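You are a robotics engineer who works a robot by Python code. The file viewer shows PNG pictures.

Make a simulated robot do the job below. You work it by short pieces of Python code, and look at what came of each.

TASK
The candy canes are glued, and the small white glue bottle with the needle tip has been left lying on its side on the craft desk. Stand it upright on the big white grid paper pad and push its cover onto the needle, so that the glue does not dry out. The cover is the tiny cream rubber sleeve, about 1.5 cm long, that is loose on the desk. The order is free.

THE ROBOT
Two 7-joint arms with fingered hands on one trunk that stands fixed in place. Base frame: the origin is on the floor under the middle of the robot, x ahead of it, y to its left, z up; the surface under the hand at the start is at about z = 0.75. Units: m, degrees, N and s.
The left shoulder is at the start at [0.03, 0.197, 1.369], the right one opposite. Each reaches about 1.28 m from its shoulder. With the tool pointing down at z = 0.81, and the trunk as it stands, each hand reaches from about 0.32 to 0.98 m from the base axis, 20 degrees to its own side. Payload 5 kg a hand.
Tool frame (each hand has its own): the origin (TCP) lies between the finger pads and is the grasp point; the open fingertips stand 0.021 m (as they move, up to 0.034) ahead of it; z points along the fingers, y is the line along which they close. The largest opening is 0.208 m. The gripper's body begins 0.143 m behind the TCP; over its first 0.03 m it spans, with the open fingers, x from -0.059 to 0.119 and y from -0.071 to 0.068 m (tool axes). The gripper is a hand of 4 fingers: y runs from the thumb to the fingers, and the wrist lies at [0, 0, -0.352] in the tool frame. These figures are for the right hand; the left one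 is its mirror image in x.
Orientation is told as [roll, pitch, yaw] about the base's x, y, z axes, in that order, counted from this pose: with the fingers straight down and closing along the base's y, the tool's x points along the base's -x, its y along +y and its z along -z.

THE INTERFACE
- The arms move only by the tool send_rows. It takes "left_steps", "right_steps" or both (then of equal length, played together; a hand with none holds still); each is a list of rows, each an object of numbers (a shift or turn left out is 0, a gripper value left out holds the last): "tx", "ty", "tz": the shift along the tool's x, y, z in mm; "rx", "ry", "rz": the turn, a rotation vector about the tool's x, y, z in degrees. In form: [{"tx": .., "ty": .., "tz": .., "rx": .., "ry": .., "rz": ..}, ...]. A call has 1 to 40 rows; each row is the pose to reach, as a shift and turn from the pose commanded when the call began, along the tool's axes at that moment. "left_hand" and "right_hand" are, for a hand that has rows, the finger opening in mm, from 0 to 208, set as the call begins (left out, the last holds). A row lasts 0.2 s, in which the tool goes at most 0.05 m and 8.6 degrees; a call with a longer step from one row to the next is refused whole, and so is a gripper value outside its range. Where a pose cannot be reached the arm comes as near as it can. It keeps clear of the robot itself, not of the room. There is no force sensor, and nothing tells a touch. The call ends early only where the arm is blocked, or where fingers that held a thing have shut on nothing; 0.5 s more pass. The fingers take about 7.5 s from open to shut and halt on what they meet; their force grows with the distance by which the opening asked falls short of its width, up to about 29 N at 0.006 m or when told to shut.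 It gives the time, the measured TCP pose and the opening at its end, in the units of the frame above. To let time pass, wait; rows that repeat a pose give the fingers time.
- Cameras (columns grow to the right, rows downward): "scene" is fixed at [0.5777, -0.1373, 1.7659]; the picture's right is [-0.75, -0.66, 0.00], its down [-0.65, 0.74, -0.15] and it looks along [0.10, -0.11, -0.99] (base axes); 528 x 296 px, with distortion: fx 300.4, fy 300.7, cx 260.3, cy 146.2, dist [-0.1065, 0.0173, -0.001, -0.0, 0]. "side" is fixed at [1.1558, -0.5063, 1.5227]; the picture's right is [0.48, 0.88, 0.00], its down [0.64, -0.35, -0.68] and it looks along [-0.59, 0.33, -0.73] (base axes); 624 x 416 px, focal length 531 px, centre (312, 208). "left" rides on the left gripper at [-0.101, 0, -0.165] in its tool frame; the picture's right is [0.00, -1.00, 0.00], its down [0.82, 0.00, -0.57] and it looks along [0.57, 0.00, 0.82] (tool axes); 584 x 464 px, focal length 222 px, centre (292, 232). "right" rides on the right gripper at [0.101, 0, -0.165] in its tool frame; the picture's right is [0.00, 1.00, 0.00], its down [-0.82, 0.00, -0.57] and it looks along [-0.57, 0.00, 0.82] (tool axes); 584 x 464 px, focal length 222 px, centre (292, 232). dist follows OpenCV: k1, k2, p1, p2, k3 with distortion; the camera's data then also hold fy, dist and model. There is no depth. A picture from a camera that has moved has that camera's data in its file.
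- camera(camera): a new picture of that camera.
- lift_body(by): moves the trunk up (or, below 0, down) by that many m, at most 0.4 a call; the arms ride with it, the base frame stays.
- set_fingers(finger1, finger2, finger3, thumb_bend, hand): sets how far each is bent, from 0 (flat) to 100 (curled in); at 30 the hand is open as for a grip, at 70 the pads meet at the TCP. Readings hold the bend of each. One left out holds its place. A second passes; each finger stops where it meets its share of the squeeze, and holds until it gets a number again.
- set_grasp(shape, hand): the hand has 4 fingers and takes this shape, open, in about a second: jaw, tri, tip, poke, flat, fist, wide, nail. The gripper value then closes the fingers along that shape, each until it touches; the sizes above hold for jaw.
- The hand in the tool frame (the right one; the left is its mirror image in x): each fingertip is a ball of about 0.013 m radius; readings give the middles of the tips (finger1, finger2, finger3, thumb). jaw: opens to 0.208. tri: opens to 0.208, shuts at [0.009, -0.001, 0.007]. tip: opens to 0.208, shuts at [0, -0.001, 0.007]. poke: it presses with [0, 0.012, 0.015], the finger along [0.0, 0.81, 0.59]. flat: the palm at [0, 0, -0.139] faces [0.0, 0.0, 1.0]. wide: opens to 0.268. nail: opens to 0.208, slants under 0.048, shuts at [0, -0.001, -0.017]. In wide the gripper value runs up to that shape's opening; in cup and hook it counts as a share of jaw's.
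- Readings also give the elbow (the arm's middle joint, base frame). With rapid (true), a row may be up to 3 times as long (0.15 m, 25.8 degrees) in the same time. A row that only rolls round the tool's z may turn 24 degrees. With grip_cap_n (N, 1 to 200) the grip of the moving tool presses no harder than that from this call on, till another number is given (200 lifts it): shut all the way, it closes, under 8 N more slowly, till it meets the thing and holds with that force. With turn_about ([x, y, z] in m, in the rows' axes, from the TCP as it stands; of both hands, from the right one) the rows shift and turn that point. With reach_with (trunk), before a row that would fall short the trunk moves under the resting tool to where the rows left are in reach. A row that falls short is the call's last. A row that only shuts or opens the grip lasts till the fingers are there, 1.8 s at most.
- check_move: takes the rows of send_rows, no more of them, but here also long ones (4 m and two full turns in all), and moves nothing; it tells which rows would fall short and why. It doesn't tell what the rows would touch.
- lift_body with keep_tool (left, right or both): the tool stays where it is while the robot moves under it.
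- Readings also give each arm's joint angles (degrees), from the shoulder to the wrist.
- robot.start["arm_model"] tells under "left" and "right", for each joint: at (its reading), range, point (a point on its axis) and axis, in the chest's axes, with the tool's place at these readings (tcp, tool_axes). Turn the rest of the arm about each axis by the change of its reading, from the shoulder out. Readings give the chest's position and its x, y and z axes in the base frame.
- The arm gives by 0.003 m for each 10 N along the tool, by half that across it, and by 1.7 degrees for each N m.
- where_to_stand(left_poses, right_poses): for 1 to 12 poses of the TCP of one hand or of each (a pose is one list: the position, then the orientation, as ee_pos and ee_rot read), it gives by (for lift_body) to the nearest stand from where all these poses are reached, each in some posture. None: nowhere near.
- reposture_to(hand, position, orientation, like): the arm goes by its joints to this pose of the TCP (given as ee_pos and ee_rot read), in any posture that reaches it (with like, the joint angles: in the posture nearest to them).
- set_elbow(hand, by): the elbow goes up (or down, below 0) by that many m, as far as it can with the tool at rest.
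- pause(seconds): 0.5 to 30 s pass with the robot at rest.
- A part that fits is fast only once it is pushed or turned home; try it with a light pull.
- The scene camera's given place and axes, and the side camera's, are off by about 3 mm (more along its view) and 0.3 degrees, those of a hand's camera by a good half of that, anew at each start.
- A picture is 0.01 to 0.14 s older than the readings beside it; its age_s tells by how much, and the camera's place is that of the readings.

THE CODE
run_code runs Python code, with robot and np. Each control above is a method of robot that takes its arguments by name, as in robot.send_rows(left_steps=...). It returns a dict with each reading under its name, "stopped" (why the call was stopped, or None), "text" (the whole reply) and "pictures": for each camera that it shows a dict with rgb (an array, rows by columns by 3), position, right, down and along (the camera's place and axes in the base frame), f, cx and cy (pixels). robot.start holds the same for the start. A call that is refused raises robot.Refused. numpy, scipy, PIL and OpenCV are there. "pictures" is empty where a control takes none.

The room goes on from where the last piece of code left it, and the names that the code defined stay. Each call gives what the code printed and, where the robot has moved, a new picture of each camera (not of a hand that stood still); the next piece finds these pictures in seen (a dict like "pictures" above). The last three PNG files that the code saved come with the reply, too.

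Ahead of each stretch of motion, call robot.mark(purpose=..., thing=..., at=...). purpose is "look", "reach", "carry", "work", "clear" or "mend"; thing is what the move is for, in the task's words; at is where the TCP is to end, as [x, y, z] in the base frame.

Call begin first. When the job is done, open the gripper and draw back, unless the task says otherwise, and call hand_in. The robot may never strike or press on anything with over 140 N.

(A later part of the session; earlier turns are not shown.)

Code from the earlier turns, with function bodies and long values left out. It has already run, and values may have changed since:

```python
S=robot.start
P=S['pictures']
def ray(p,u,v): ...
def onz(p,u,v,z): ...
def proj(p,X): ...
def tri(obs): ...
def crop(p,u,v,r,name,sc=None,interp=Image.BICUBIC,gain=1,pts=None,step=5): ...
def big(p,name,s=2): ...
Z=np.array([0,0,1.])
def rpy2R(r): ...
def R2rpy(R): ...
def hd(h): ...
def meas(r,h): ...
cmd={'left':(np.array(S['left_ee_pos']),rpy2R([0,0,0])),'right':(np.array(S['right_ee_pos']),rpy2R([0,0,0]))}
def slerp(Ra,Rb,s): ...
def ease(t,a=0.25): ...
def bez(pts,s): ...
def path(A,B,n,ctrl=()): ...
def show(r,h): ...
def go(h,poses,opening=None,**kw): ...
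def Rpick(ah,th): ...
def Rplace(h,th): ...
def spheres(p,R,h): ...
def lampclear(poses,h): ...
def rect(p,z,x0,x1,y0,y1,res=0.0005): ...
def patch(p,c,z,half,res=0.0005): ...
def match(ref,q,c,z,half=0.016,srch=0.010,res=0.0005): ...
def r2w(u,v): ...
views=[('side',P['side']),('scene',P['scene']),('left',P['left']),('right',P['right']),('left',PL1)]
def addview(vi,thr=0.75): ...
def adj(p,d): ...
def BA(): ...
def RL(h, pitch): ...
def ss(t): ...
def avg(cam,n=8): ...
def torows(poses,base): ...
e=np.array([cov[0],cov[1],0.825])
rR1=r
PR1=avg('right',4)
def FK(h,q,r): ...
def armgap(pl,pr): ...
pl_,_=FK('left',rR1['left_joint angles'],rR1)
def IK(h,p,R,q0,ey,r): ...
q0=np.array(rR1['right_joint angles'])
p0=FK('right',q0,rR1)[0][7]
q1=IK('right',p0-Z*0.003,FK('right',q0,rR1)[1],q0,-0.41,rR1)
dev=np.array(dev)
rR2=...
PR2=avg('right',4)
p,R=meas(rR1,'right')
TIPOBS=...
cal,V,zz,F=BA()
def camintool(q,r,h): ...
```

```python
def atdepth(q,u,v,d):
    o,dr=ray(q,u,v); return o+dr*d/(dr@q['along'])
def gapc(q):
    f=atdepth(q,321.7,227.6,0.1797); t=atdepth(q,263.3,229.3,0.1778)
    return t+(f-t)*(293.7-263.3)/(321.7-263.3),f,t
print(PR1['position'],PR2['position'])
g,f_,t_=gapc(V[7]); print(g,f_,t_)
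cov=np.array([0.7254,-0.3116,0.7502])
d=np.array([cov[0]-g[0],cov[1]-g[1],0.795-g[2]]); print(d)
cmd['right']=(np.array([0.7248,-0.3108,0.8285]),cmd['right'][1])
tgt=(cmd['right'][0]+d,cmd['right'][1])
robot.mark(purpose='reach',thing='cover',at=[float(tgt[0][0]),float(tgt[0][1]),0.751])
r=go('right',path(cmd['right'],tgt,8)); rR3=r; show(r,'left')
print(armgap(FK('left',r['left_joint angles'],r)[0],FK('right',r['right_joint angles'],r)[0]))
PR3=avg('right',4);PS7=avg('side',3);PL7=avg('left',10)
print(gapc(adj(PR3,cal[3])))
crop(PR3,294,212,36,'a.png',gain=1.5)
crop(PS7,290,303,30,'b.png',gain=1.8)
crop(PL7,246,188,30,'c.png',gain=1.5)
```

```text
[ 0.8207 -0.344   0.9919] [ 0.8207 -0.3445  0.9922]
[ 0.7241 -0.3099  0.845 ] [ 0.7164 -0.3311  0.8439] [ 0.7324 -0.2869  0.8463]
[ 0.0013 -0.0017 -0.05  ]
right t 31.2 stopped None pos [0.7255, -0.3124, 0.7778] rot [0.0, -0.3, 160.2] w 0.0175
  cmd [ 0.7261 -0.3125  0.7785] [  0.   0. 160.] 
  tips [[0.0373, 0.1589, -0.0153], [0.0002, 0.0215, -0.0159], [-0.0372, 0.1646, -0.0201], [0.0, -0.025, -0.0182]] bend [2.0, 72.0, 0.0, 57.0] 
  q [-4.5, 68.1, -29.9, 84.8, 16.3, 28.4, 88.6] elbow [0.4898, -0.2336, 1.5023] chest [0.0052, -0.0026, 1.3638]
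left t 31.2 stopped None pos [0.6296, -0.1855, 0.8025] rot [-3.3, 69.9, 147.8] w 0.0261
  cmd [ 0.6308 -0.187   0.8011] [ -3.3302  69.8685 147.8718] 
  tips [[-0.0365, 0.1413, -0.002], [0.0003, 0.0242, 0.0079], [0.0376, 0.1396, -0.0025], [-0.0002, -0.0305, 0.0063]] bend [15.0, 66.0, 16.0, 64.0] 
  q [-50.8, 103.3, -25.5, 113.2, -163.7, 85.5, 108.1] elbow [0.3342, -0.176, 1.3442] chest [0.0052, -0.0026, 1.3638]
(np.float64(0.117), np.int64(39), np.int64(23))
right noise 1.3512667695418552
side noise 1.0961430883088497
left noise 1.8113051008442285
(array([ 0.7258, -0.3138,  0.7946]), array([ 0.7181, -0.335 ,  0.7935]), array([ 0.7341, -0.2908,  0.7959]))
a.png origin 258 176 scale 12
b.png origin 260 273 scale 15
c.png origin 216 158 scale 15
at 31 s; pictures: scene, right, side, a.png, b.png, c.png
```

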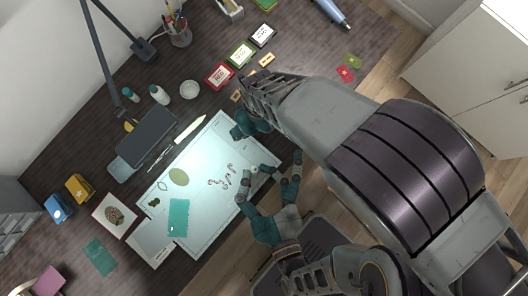

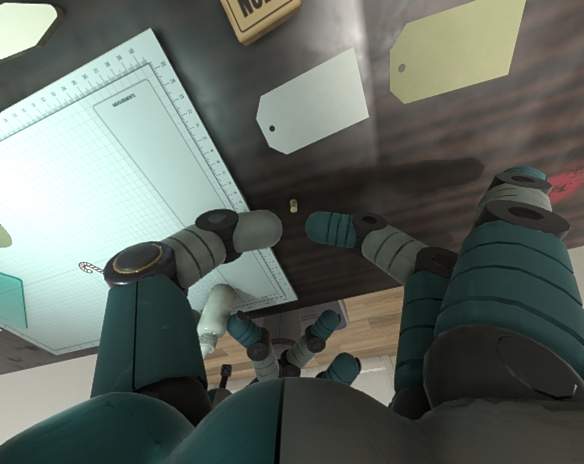

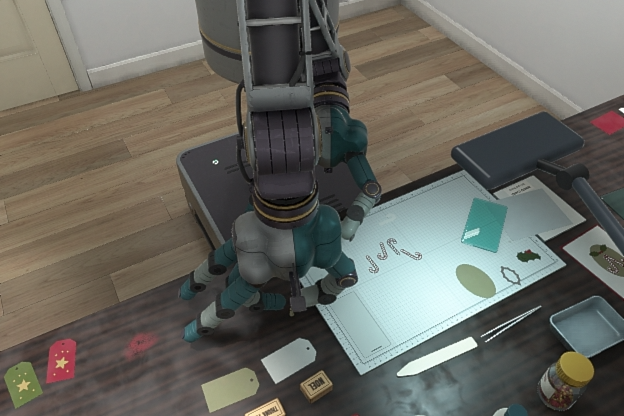

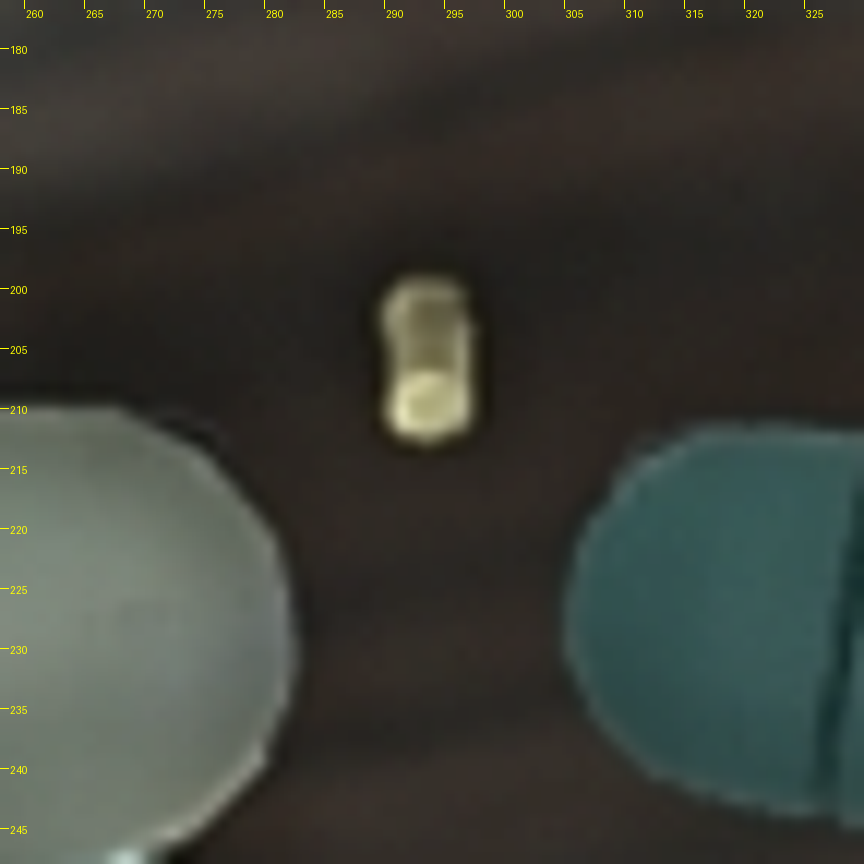

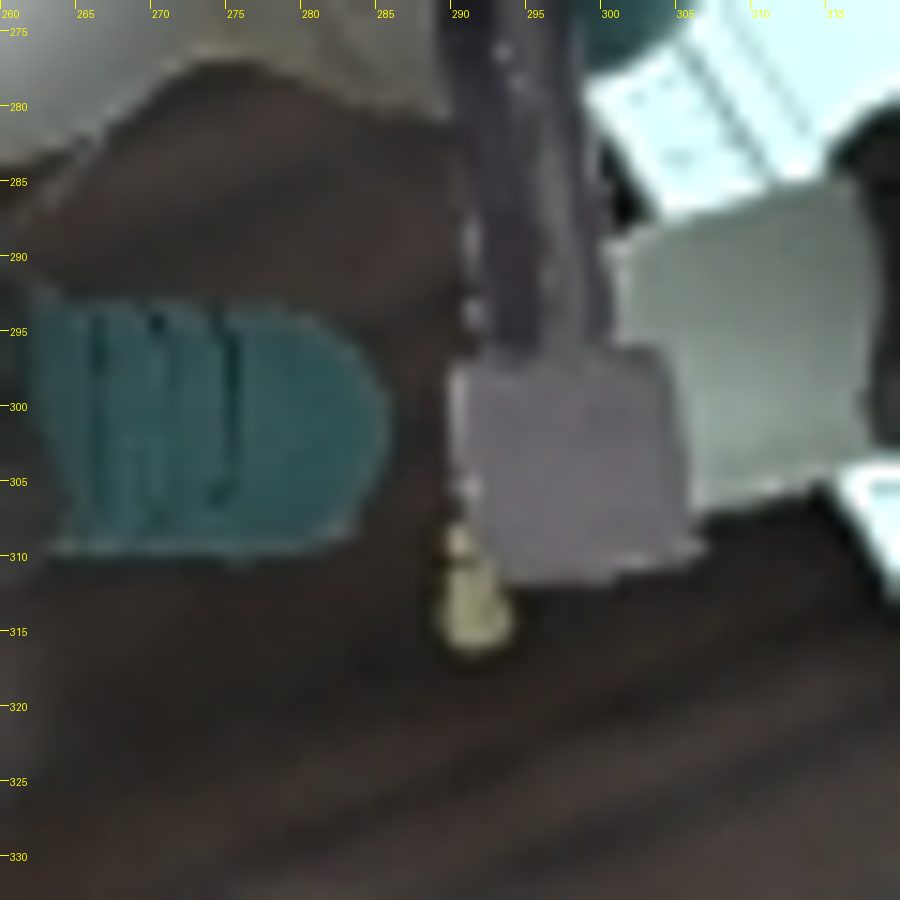

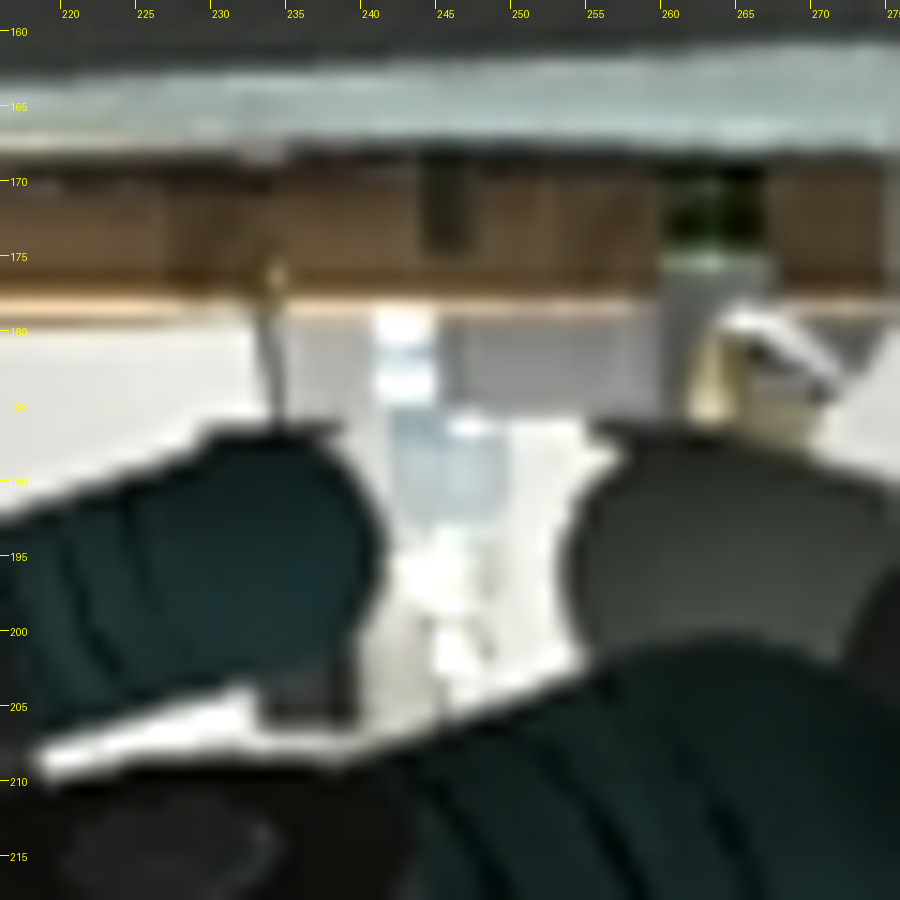

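```python
views.append(('right',PR3)); addview(8,0.72)
p,R=meas(rR3,'right')
cal,V,zz,F=BA()
ct=tri([(V[0],291.8,309.0),(V[2],555.9,157.5),(V[4],136.5,126.0),(V[5],98.8,112.4),(V[6],295.2,186.1),(V[7],294.6,185.9),(V[8],293.7,209.7)])
cb=tri([(V[0],291.8,314.6),(V[2],548.3,155.1),(V[3],434.3,153.9),(V[4],145.0,128.2),(V[5],112.8,117.0),(V[6],294.9,181.0),(V[7],294.6,180.9),(V[8],293.6,202.6)])
print(ct,cb)
print('from this view',onz(V[8],293.7,209.7,zz[1]+0.015),onz(V[8],293.6,202.6,zz[1]+0.0005))
g,f_,t_=gapc(V[8]); print(g,f_,t_)
l=adj(PL7,cal[2])
print('left pred cover top',proj(l,ct[0]),'gap',proj(l,g),proj(l,f_),proj(l,t_))
print('side pred finger',proj(V[0],f_),proj(V[0],gapc(V[6])[1]),proj(V[0],cb[0]))
```

```text
8 [(0, 0.94, [3.6, -6.9]), (8, 0.95, [0.3, -7.3]), (10, 0.98, [0.9, -6.2]), (11, 0.86, [1.4, -5.4]), (13, 0.85, [0.6, -5.4]), (20, 0.99, [1.1, -4.4])]
cost 44.751340428210156 98 z [0.7553 0.7499] [0.0008 0.0008]
[[-1.9602 -0.2829  0.0027 -0.0508 -0.0861 -0.0921]
 [ 1.1435 -2.829  -1.4187  0.4826  0.1726  0.1207]
 [-0.3643 -0.4928  0.9391  0.0244  0.0993 -0.0211]
 [-0.6036  2.4973  0.6143  0.0612  0.0199 -0.2154]]
(array([ 0.7257, -0.3119,  0.7649]), [array([-0.1,  0.5]), array([0.3, 0.2]), array([0.2, 0. ]), array([0.3, 0.6]), array([-0.1,  0.1]), array([-0.1,  0.2]), array([-0.1,  0.2])]) (array([ 0.7256, -0.3121,  0.75  ]), [array([-0. , -0.3]), array([-0.1,  0.1]), array([-0.1,  0.3]), array([0.3, 0.3]), array([0.2, 0.1]), array([ 0.3, -0. ]), array([ 0., -0.]), array([ 0.2, -0.3])])
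from this view [ 0.7258 -0.3121  0.7649] [ 0.7255 -0.3119  0.7504]
[ 0.7253 -0.312   0.7946] [ 0.7177 -0.3331  0.7934] [ 0.7337 -0.2889  0.7959]
left pred cover top [247.6725 174.336 ] gap [248.8338 194.9083] [234.4131 194.1066] [264.8043 195.7963]
side pred finger [277.1317 301.6379] [276.6611 282.7593] [291.7873 314.2818]
at 31 s; pictures: none, as the robot has not moved
```

```python
tgt=(cmd['right'][0]+np.array([0.0002,0.0,-0.0295]),cmd['right'][1])
r=go('right',path(cmd['right'],tgt,8)); rR4=r; show(r,'left')
print(armgap(FK('left',r['left_joint angles'],r)[0],FK('right',r['right_joint angles'],r)[0]))
PR4=avg('right',4);PS8=avg('side',3);PL8=avg('left',10)
print(gapc(adj(PR4,cal[3])))
crop(PR4,294,222,30,'a.png',gain=1.8)
crop(PS8,290,310,30,'b.png',gain=1.8)
crop(PL8,246,178,22,'c.png',gain=2.2)
```

```text
right t 33.9 stopped None pos [0.7265, -0.3119, 0.748] rot [0.0, -0.3, 160.1] w 0.0175
  cmd [ 0.7263 -0.3125  0.749 ] [  0.   0. 160.] 
  tips [[0.0373, 0.1589, -0.0153], [0.0002, 0.0215, -0.0159], [-0.0372, 0.1646, -0.0201], [0.0, -0.025, -0.0182]] bend [2.0, 72.0, 0.0, 57.0] 
  q [6.0, 67.5, -14.8, 82.7, -13.3, 27.1, 110.3] elbow [0.4808, -0.3007, 1.4793] chest [0.0052, -0.0028, 1.3635]
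left t 33.9 stopped None pos [0.6296, -0.1855, 0.8025] rot [-3.3, 69.9, 147.8] w 0.0261
  cmd [ 0.6308 -0.187   0.8011] [ -3.3302  69.8685 147.8718] 
  tips [[-0.0365, 0.1413, -0.002], [0.0003, 0.0242, 0.0079], [0.0376, 0.1396, -0.0025], [-0.0002, -0.0305, 0.0063]] bend [15.0, 66.0, 16.0, 64.0] 
  q [-50.8, 103.3, -25.5, 113.3, -163.7, 85.5, 108.1] elbow [0.3342, -0.176, 1.3442] chest [0.0052, -0.0028, 1.3635]
(np.float64(0.128), np.int64(39), np.int64(22))
right noise 1.786795739358959
side noise 1.0942313531230503
left noise 2.740588658718348
(array([ 0.7252, -0.3117,  0.7657]), array([ 0.7175, -0.3329,  0.7645]), array([ 0.7335, -0.2886,  0.767 ]))
a.png origin 264 192 scale 15
b.png origin 260 280 scale 15
c.png origin 224 156 scale 20
at 34 s; pictures: scene, right, side, a.png, b.png, c.png
```

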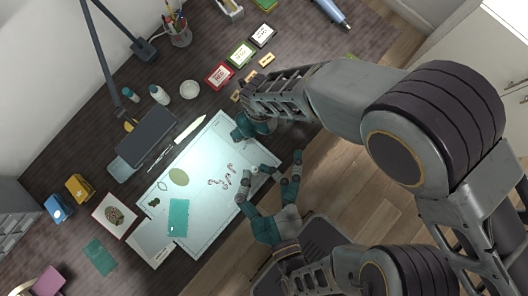

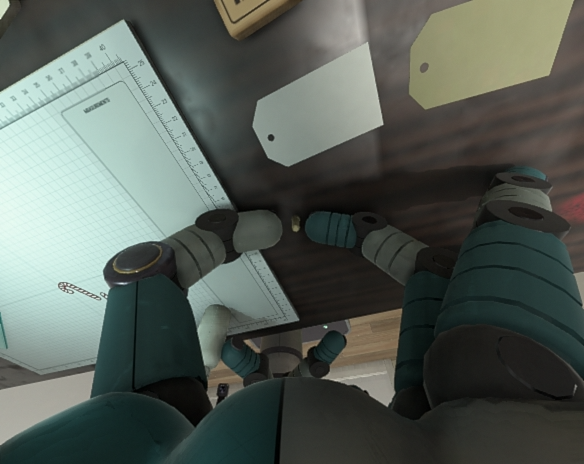

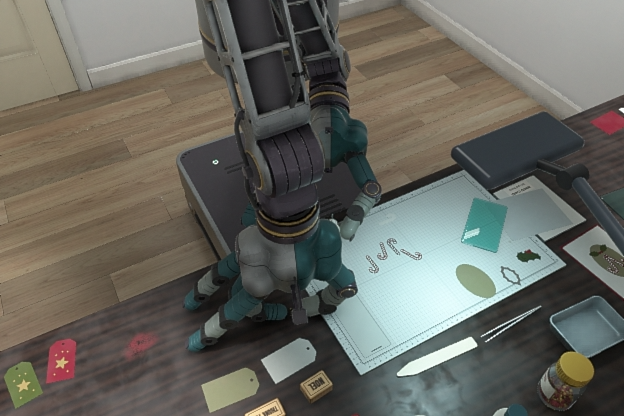

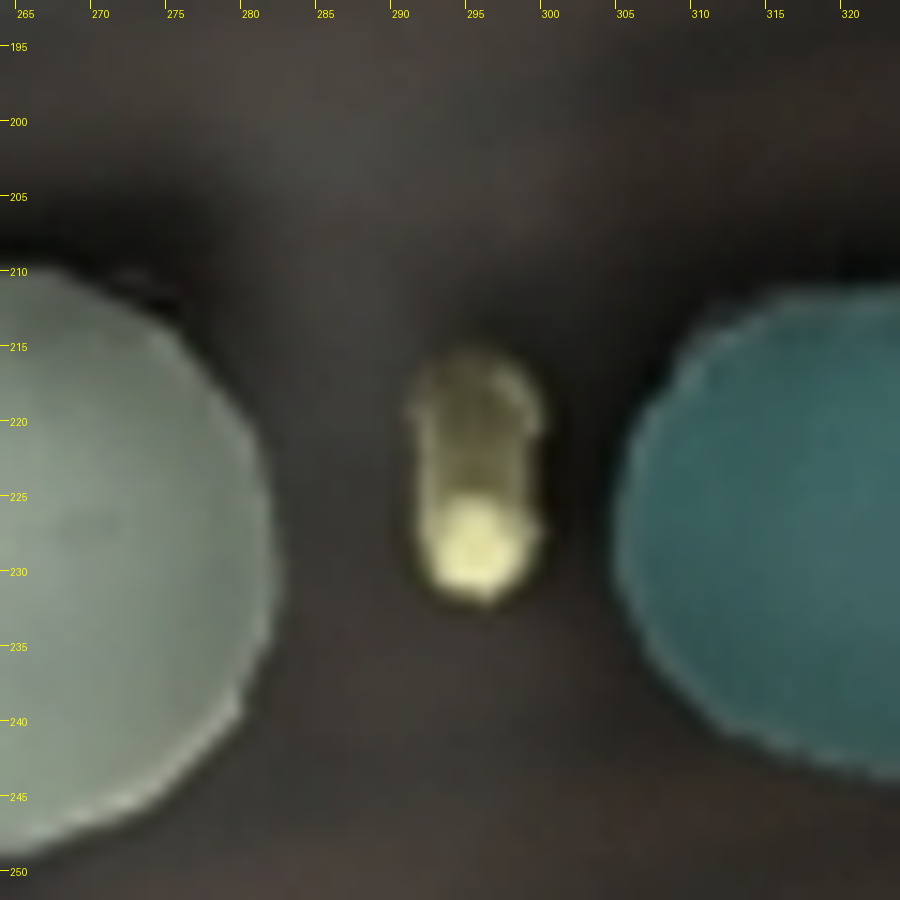

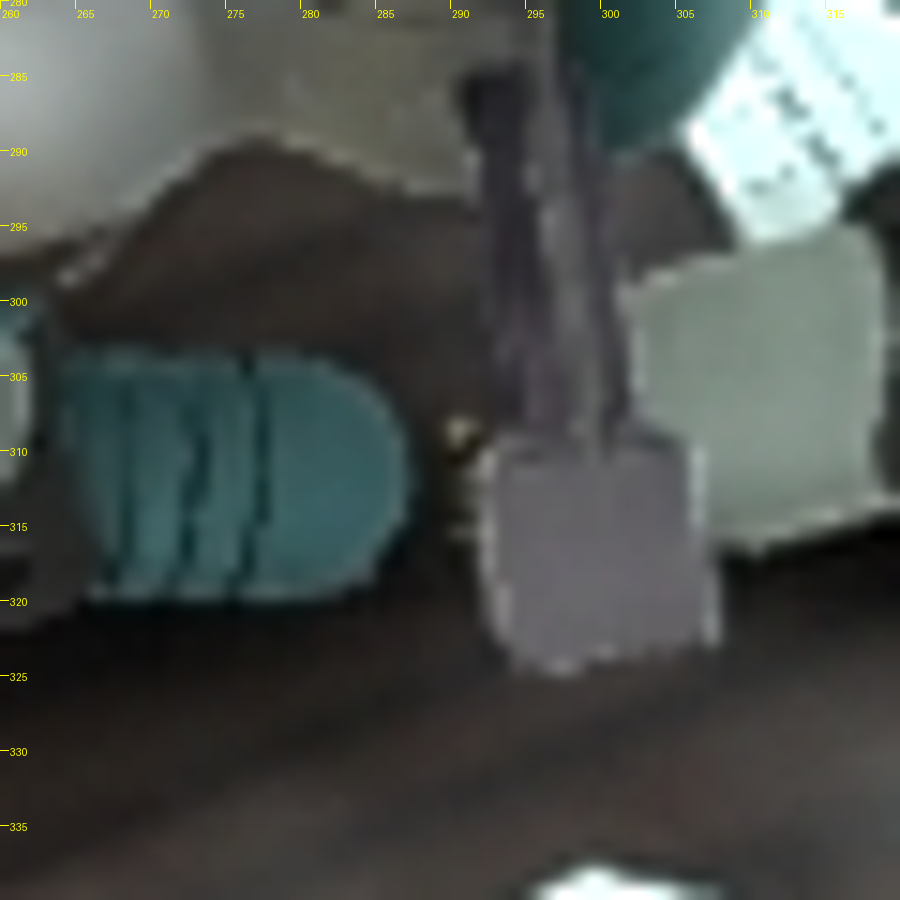

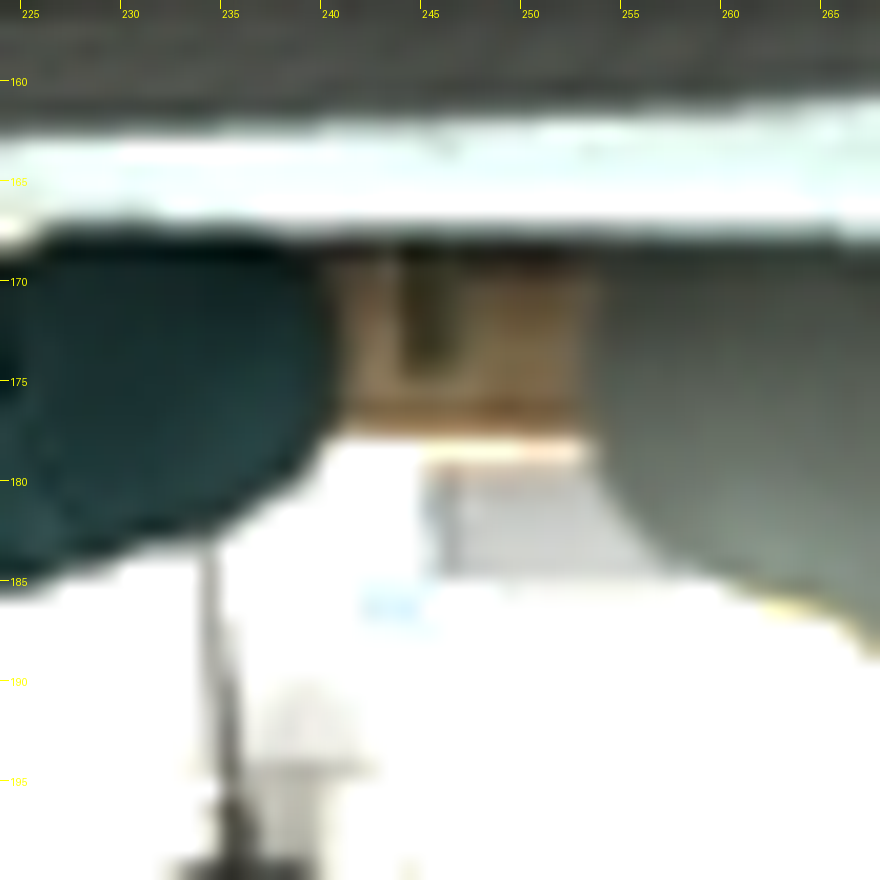

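```python
views.append(('right',PR4)); addview(9,0.7); cal,V,zz,F=BA()
print(gapc(V[8]),gapc(V[9]),onz(V[9],295.8,228.7,zz[1]+0.015),onz(V[9],295.7,219.2,zz[1]+0.0005))
Rr=cmd['right'][1]
tgt=(cmd['right'][0]+Rr[:,1]*0.0013,Rr)
r=go('right',[tgt]); rR5=r
PR5=avg('right',4);PL9=avg('left',10)
crop(PR5,294,222,30,'a.png',gain=1.8)
crop(PL9,246,178,22,'c.png',gain=2.2)
views.append(('right',PR5)); addview(10,0.7); cal,V,zz,F=BA(); print(gapc(V[10]))
```

```text
9 [(0, 0.91, [0.5, -5.5]), (2, 0.8, [0.2, -7.1]), (8, 0.95, [-1.2, -6.4]), (9, 0.88, [0.7, -5.7]), (10, 0.98, [-0.7, -5.4]), (11, 0.93, [-0.3, -4.5]), (13, 0.92, [-1.0, -4.8]), (20, 0.7, [-0.6, -3.3])]
cost 52.31885978950665 106 z [0.7555 0.7501] [0.0008 0.0008]
[[-2.2056 -0.2304 -0.0759 -0.0372 -0.0807 -0.0855]
 [ 1.1868 -2.8394 -1.5064  0.4835  0.1799  0.13  ]
 [-0.3099 -0.468   0.7667  0.0305  0.094  -0.0079]
 [-0.8064  2.4968  0.5411  0.0784  0.0377 -0.1905]]
(array([ 0.7252, -0.312 ,  0.7947]), array([ 0.7175, -0.3332,  0.7935]), array([ 0.7335, -0.289 ,  0.796 ])) (array([ 0.7262, -0.3109,  0.7653]), array([ 0.7185, -0.3322,  0.7642]), array([ 0.7345, -0.2879,  0.7666])) [ 0.7252 -0.3123  0.7651] [ 0.7252 -0.3124  0.7506]
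right t 34.6 stopped None pos [0.7235, -0.3135, 0.7484] rot [0.0, -0.2, 160.1] w 0.0175
  cmd [ 0.7259 -0.3137  0.749 ] [  0.   0. 160.] 
  tips [[0.0373, 0.1589, -0.0153], [0.0002, 0.0215, -0.0159], [-0.0372, 0.1646, -0.0201], [0.0, -0.025, -0.0182]] bend [2.0, 72.0, 0.0, 57.0] 
  q [6.1, 67.4, -14.8, 83.0, -13.4, 26.8, 110.2] elbow [0.4841, -0.3024, 1.4828] chest [0.0052, -0.0028, 1.3635]
right noise 2.5014296454064175
left noise 1.3431839151147722
a.png origin 264 192 scale 15
c.png origin 224 156 scale 20
10 [(0, 0.92, [0.6, -5.6]), (2, 0.77, [0.2, -7.5]), (8, 0.94, [-1.4, -6.8]), (9, 0.87, [0.8, -5.8]), (10, 0.97, [-1.0, -5.7]), (11, 0.93, [-0.7, -4.7]), (13, 0.91, [-1.5, -5.1]), (20, 0.79, [-1.1, -3.6])]
cost 58.07478936471146 114 z [0.7557 0.7502] [0.0008 0.0008]
[[-2.3929 -0.2194 -0.144  -0.0289 -0.0762 -0.0776]
 [ 1.216  -2.8465 -1.5641  0.4842  0.1852  0.1383]
 [-0.2642 -0.4493  0.647   0.0355  0.0884  0.0029]
 [-0.945   2.4764  0.4443  0.0848  0.0499 -0.1792]]
(array([ 0.7248, -0.3127,  0.765 ]), array([ 0.7171, -0.3339,  0.7639]), array([ 0.7331, -0.2897,  0.7663]))
at 35 s; pictures: scene, side, a.png, c.png
```

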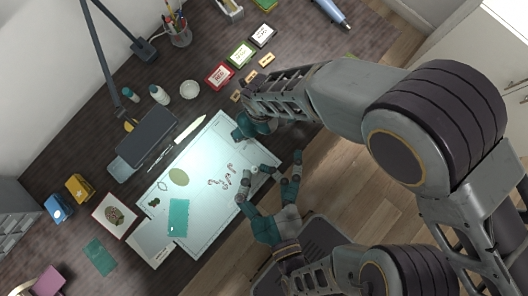

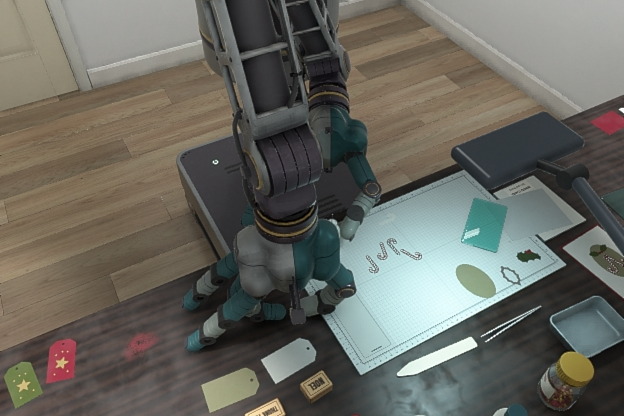

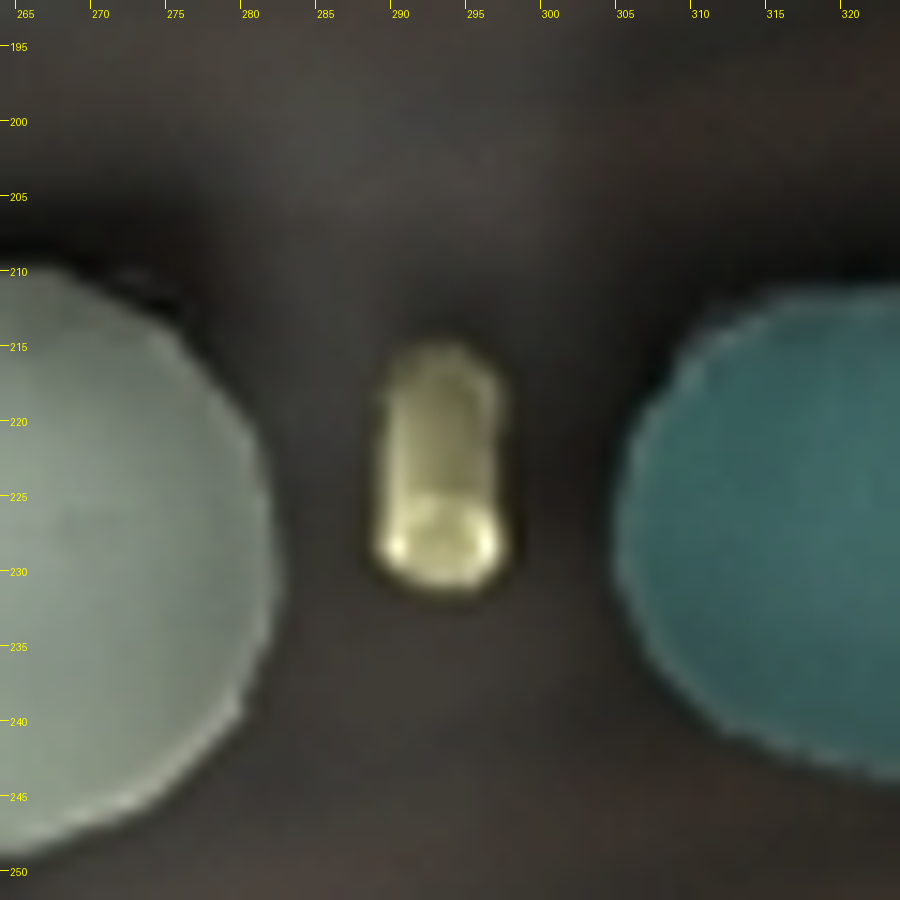

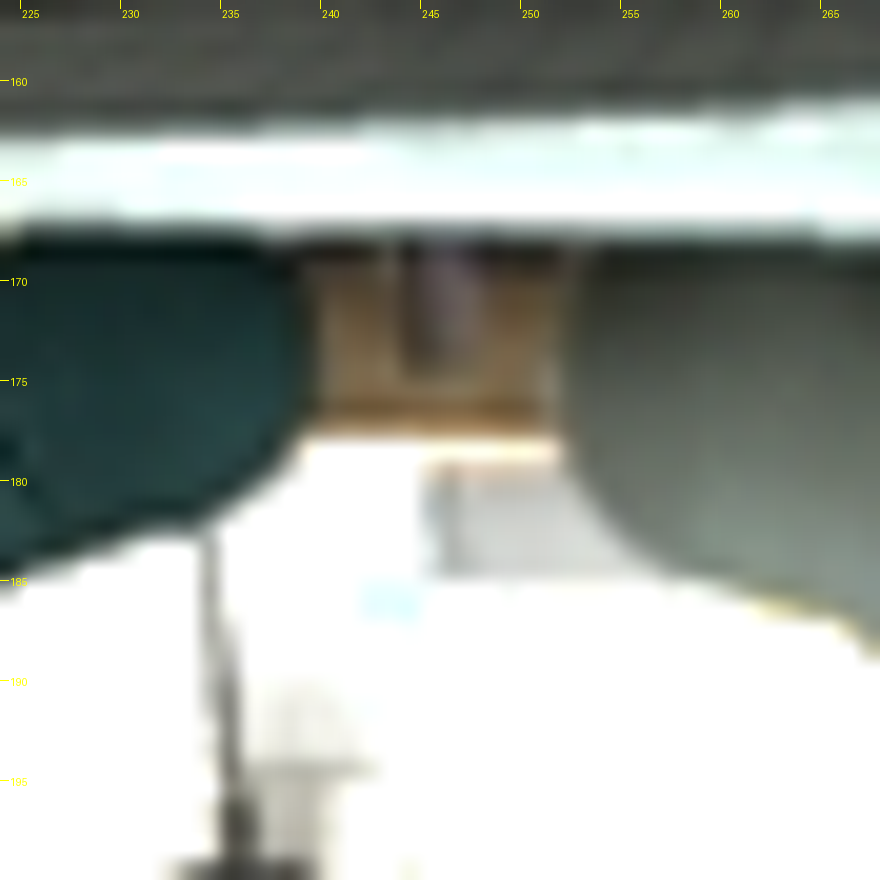

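```python
tgt=(cmd['right'][0]-Z*0.0012,Rr)
r=go('right',[tgt])
PR6=avg('right',2)
r=go('right',[tgt],opening=0,grip_cap_n=5); rR7=r
PR7=avg('right',4);PL10=avg('left',10)
crop(PR6,294,222,30,'b.png',gain=1.8)
crop(PR7,294,222,30,'a.png',gain=1.8)
crop(PL10,246,178,22,'c.png',gain=2.2)
```

```text
right t 35.2 stopped None pos [0.7244, -0.3122, 0.748] rot [0.0, -0.2, 160.1] w 0.0176
  cmd [ 0.7259 -0.3137  0.7478] [  0.   0. 160.] 
  tips [[0.0373, 0.1589, -0.0153], [0.0002, 0.0215, -0.0159], [-0.0372, 0.1646, -0.0201], [-0.0003, -0.0251, -0.0188]] bend [1.0, 72.0, 0.0, 57.0] 
  q [6.1, 67.6, -14.8, 82.7, -13.3, 26.9, 110.2] elbow [0.4856, -0.3047, 1.4779] chest [0.0051, -0.0028, 1.3636]
right noise 1.083451000470143
right t 36.7 stopped None pos [0.7243, -0.3155, 0.7491] rot [0.7, 0.0, 160.0] w 0.0024
  cmd [ 0.7259 -0.3137  0.7478] [  0.   0. 160.] 
  tips [[0.0367, 0.1543, -0.0115], [0.0006, 0.0122, -0.0157], [-0.0372, 0.1534, -0.0115], [-0.0003, -0.0181, -0.0197]] bend [6.0, 74.0, 7.0, 60.0] 
  q [5.5, 67.6, -15.5, 82.7, -13.4, 27.1, 110.7] elbow [0.4853, -0.2942, 1.4803] chest [0.0048, -0.0027, 1.3636]
right noise 2.940397450320185
left noise 1.2316897153731958
b.png origin 264 192 scale 15
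a.png origin 264 192 scale 15
c.png origin 224 156 scale 20
at 37 s; pictures: scene, right, side, b.png, a.png, c.png
```

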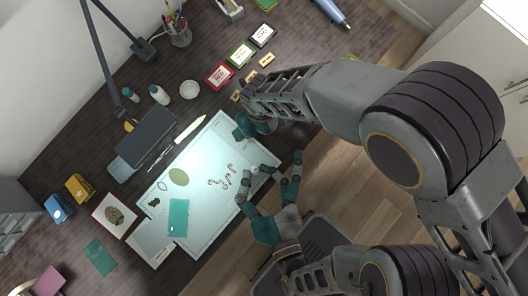

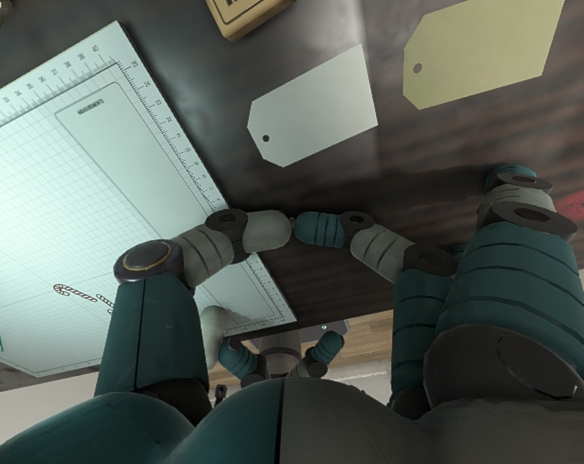

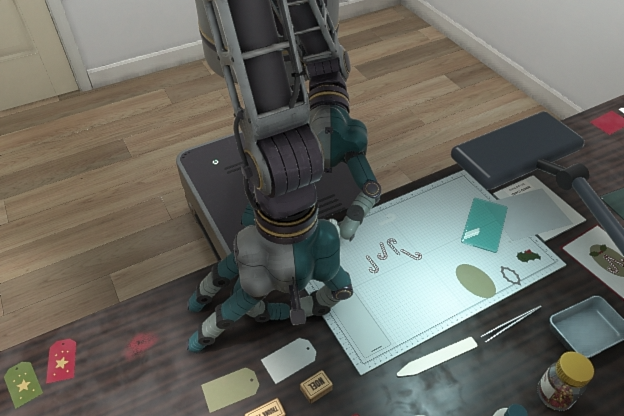

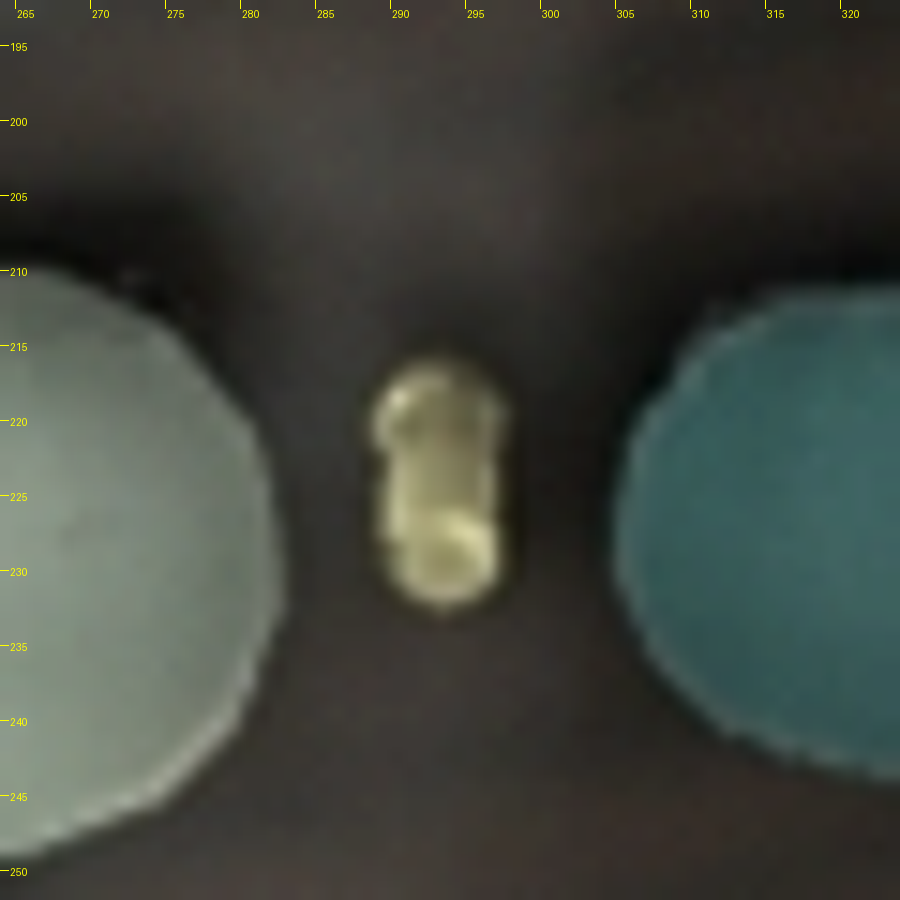

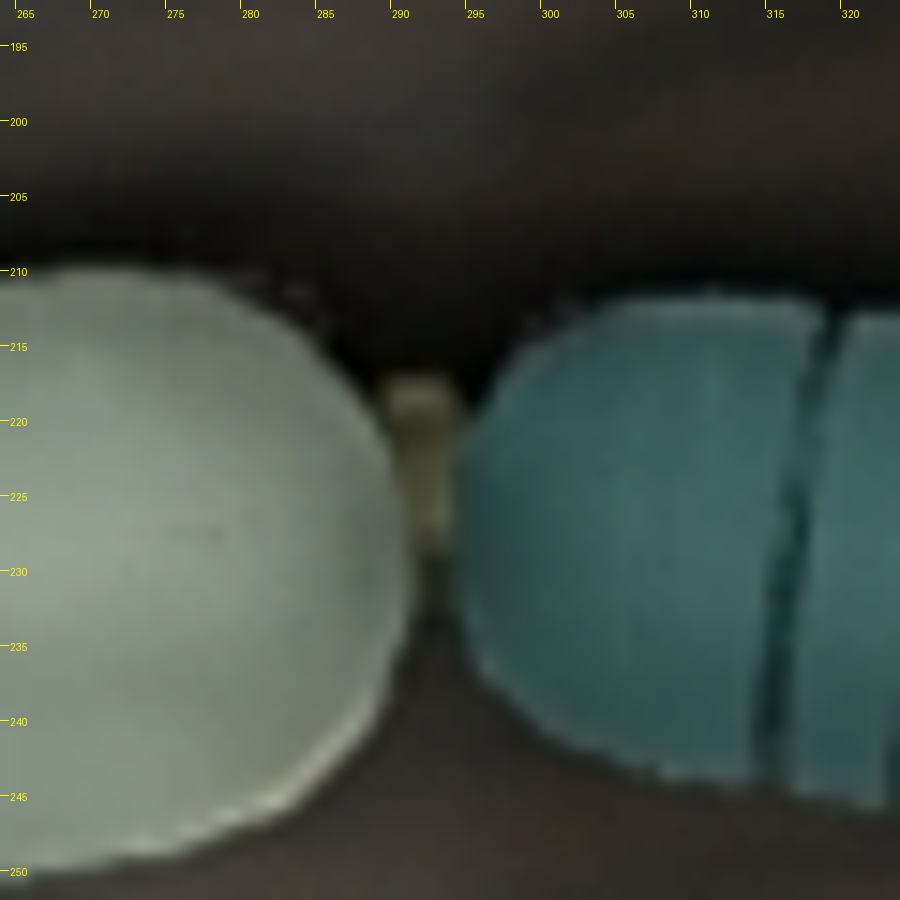

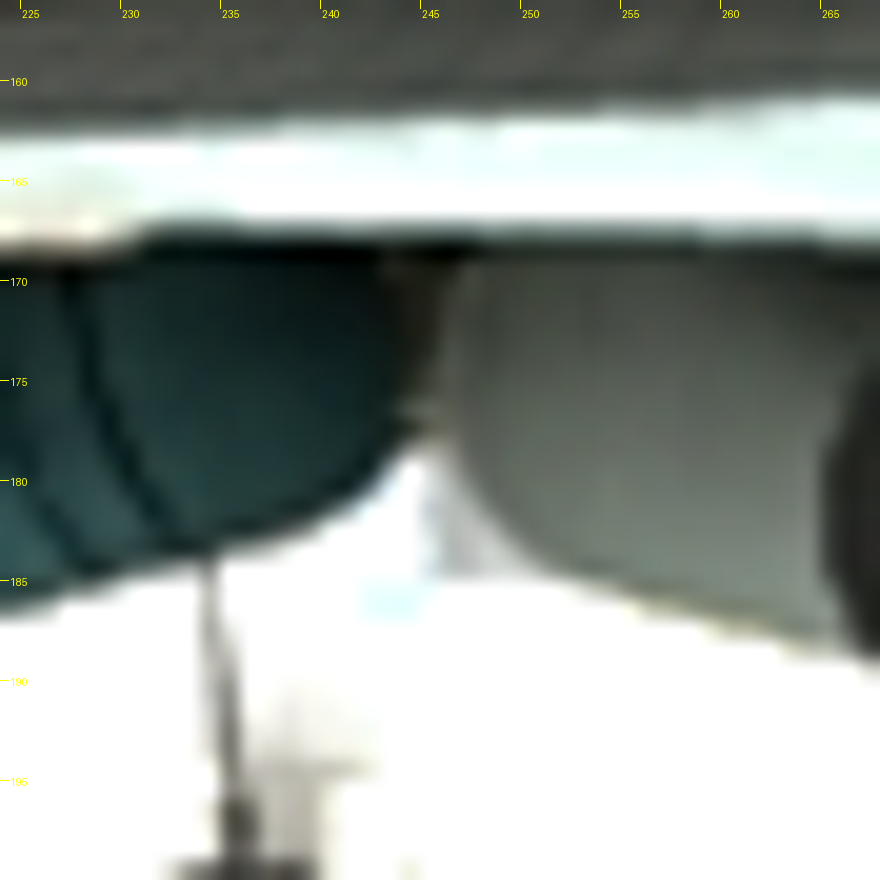

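```python
robot.mark(purpose='carry',thing='cover',at=[0.641,-0.187,0.86])
p0=cmd['right'][0]
r=go('right',[(p0+Z*d,Rr) for d in (0.002,0.006,0.012,0.019,0.026,0.031,0.033)]); rR8=r
PR8=avg('right',6);PL11=avg('left',12)
crop(PR8,294,222,30,'a.png',gain=2)
crop(PL11,246,188,22,'c.png',gain=1.6)
crop(PL11,246,192,12,'b.png',gain=3.5)
```

```text
right t 38.4 stopped None pos [0.7248, -0.3126, 0.7798] rot [-0.1, -0.1, 160.2] w 0.0019
  cmd [ 0.7259 -0.3137  0.7808] [  0.   0. 160.] 
  tips [[0.0366, 0.1407, -0.0017], [0.0006, 0.0122, -0.0157], [-0.0371, 0.132, 0.002], [-0.0003, -0.0181, -0.0197]] bend [15.0, 74.0, 21.0, 85.0] 
  q [4.9, 64.2, -15.2, 85.2, -12.9, 27.9, 109.9] elbow [0.4752, -0.2997, 1.5077] chest [0.0052, -0.0028, 1.3636]
right noise 2.816016047488598
left noise 3.5177876067077336
a.png origin 264 192 scale 15
c.png origin 224 166 scale 20
b.png origin 234 180 scale 37
at 38 s; pictures: scene, right, side, a.png, c.png, b.png
```

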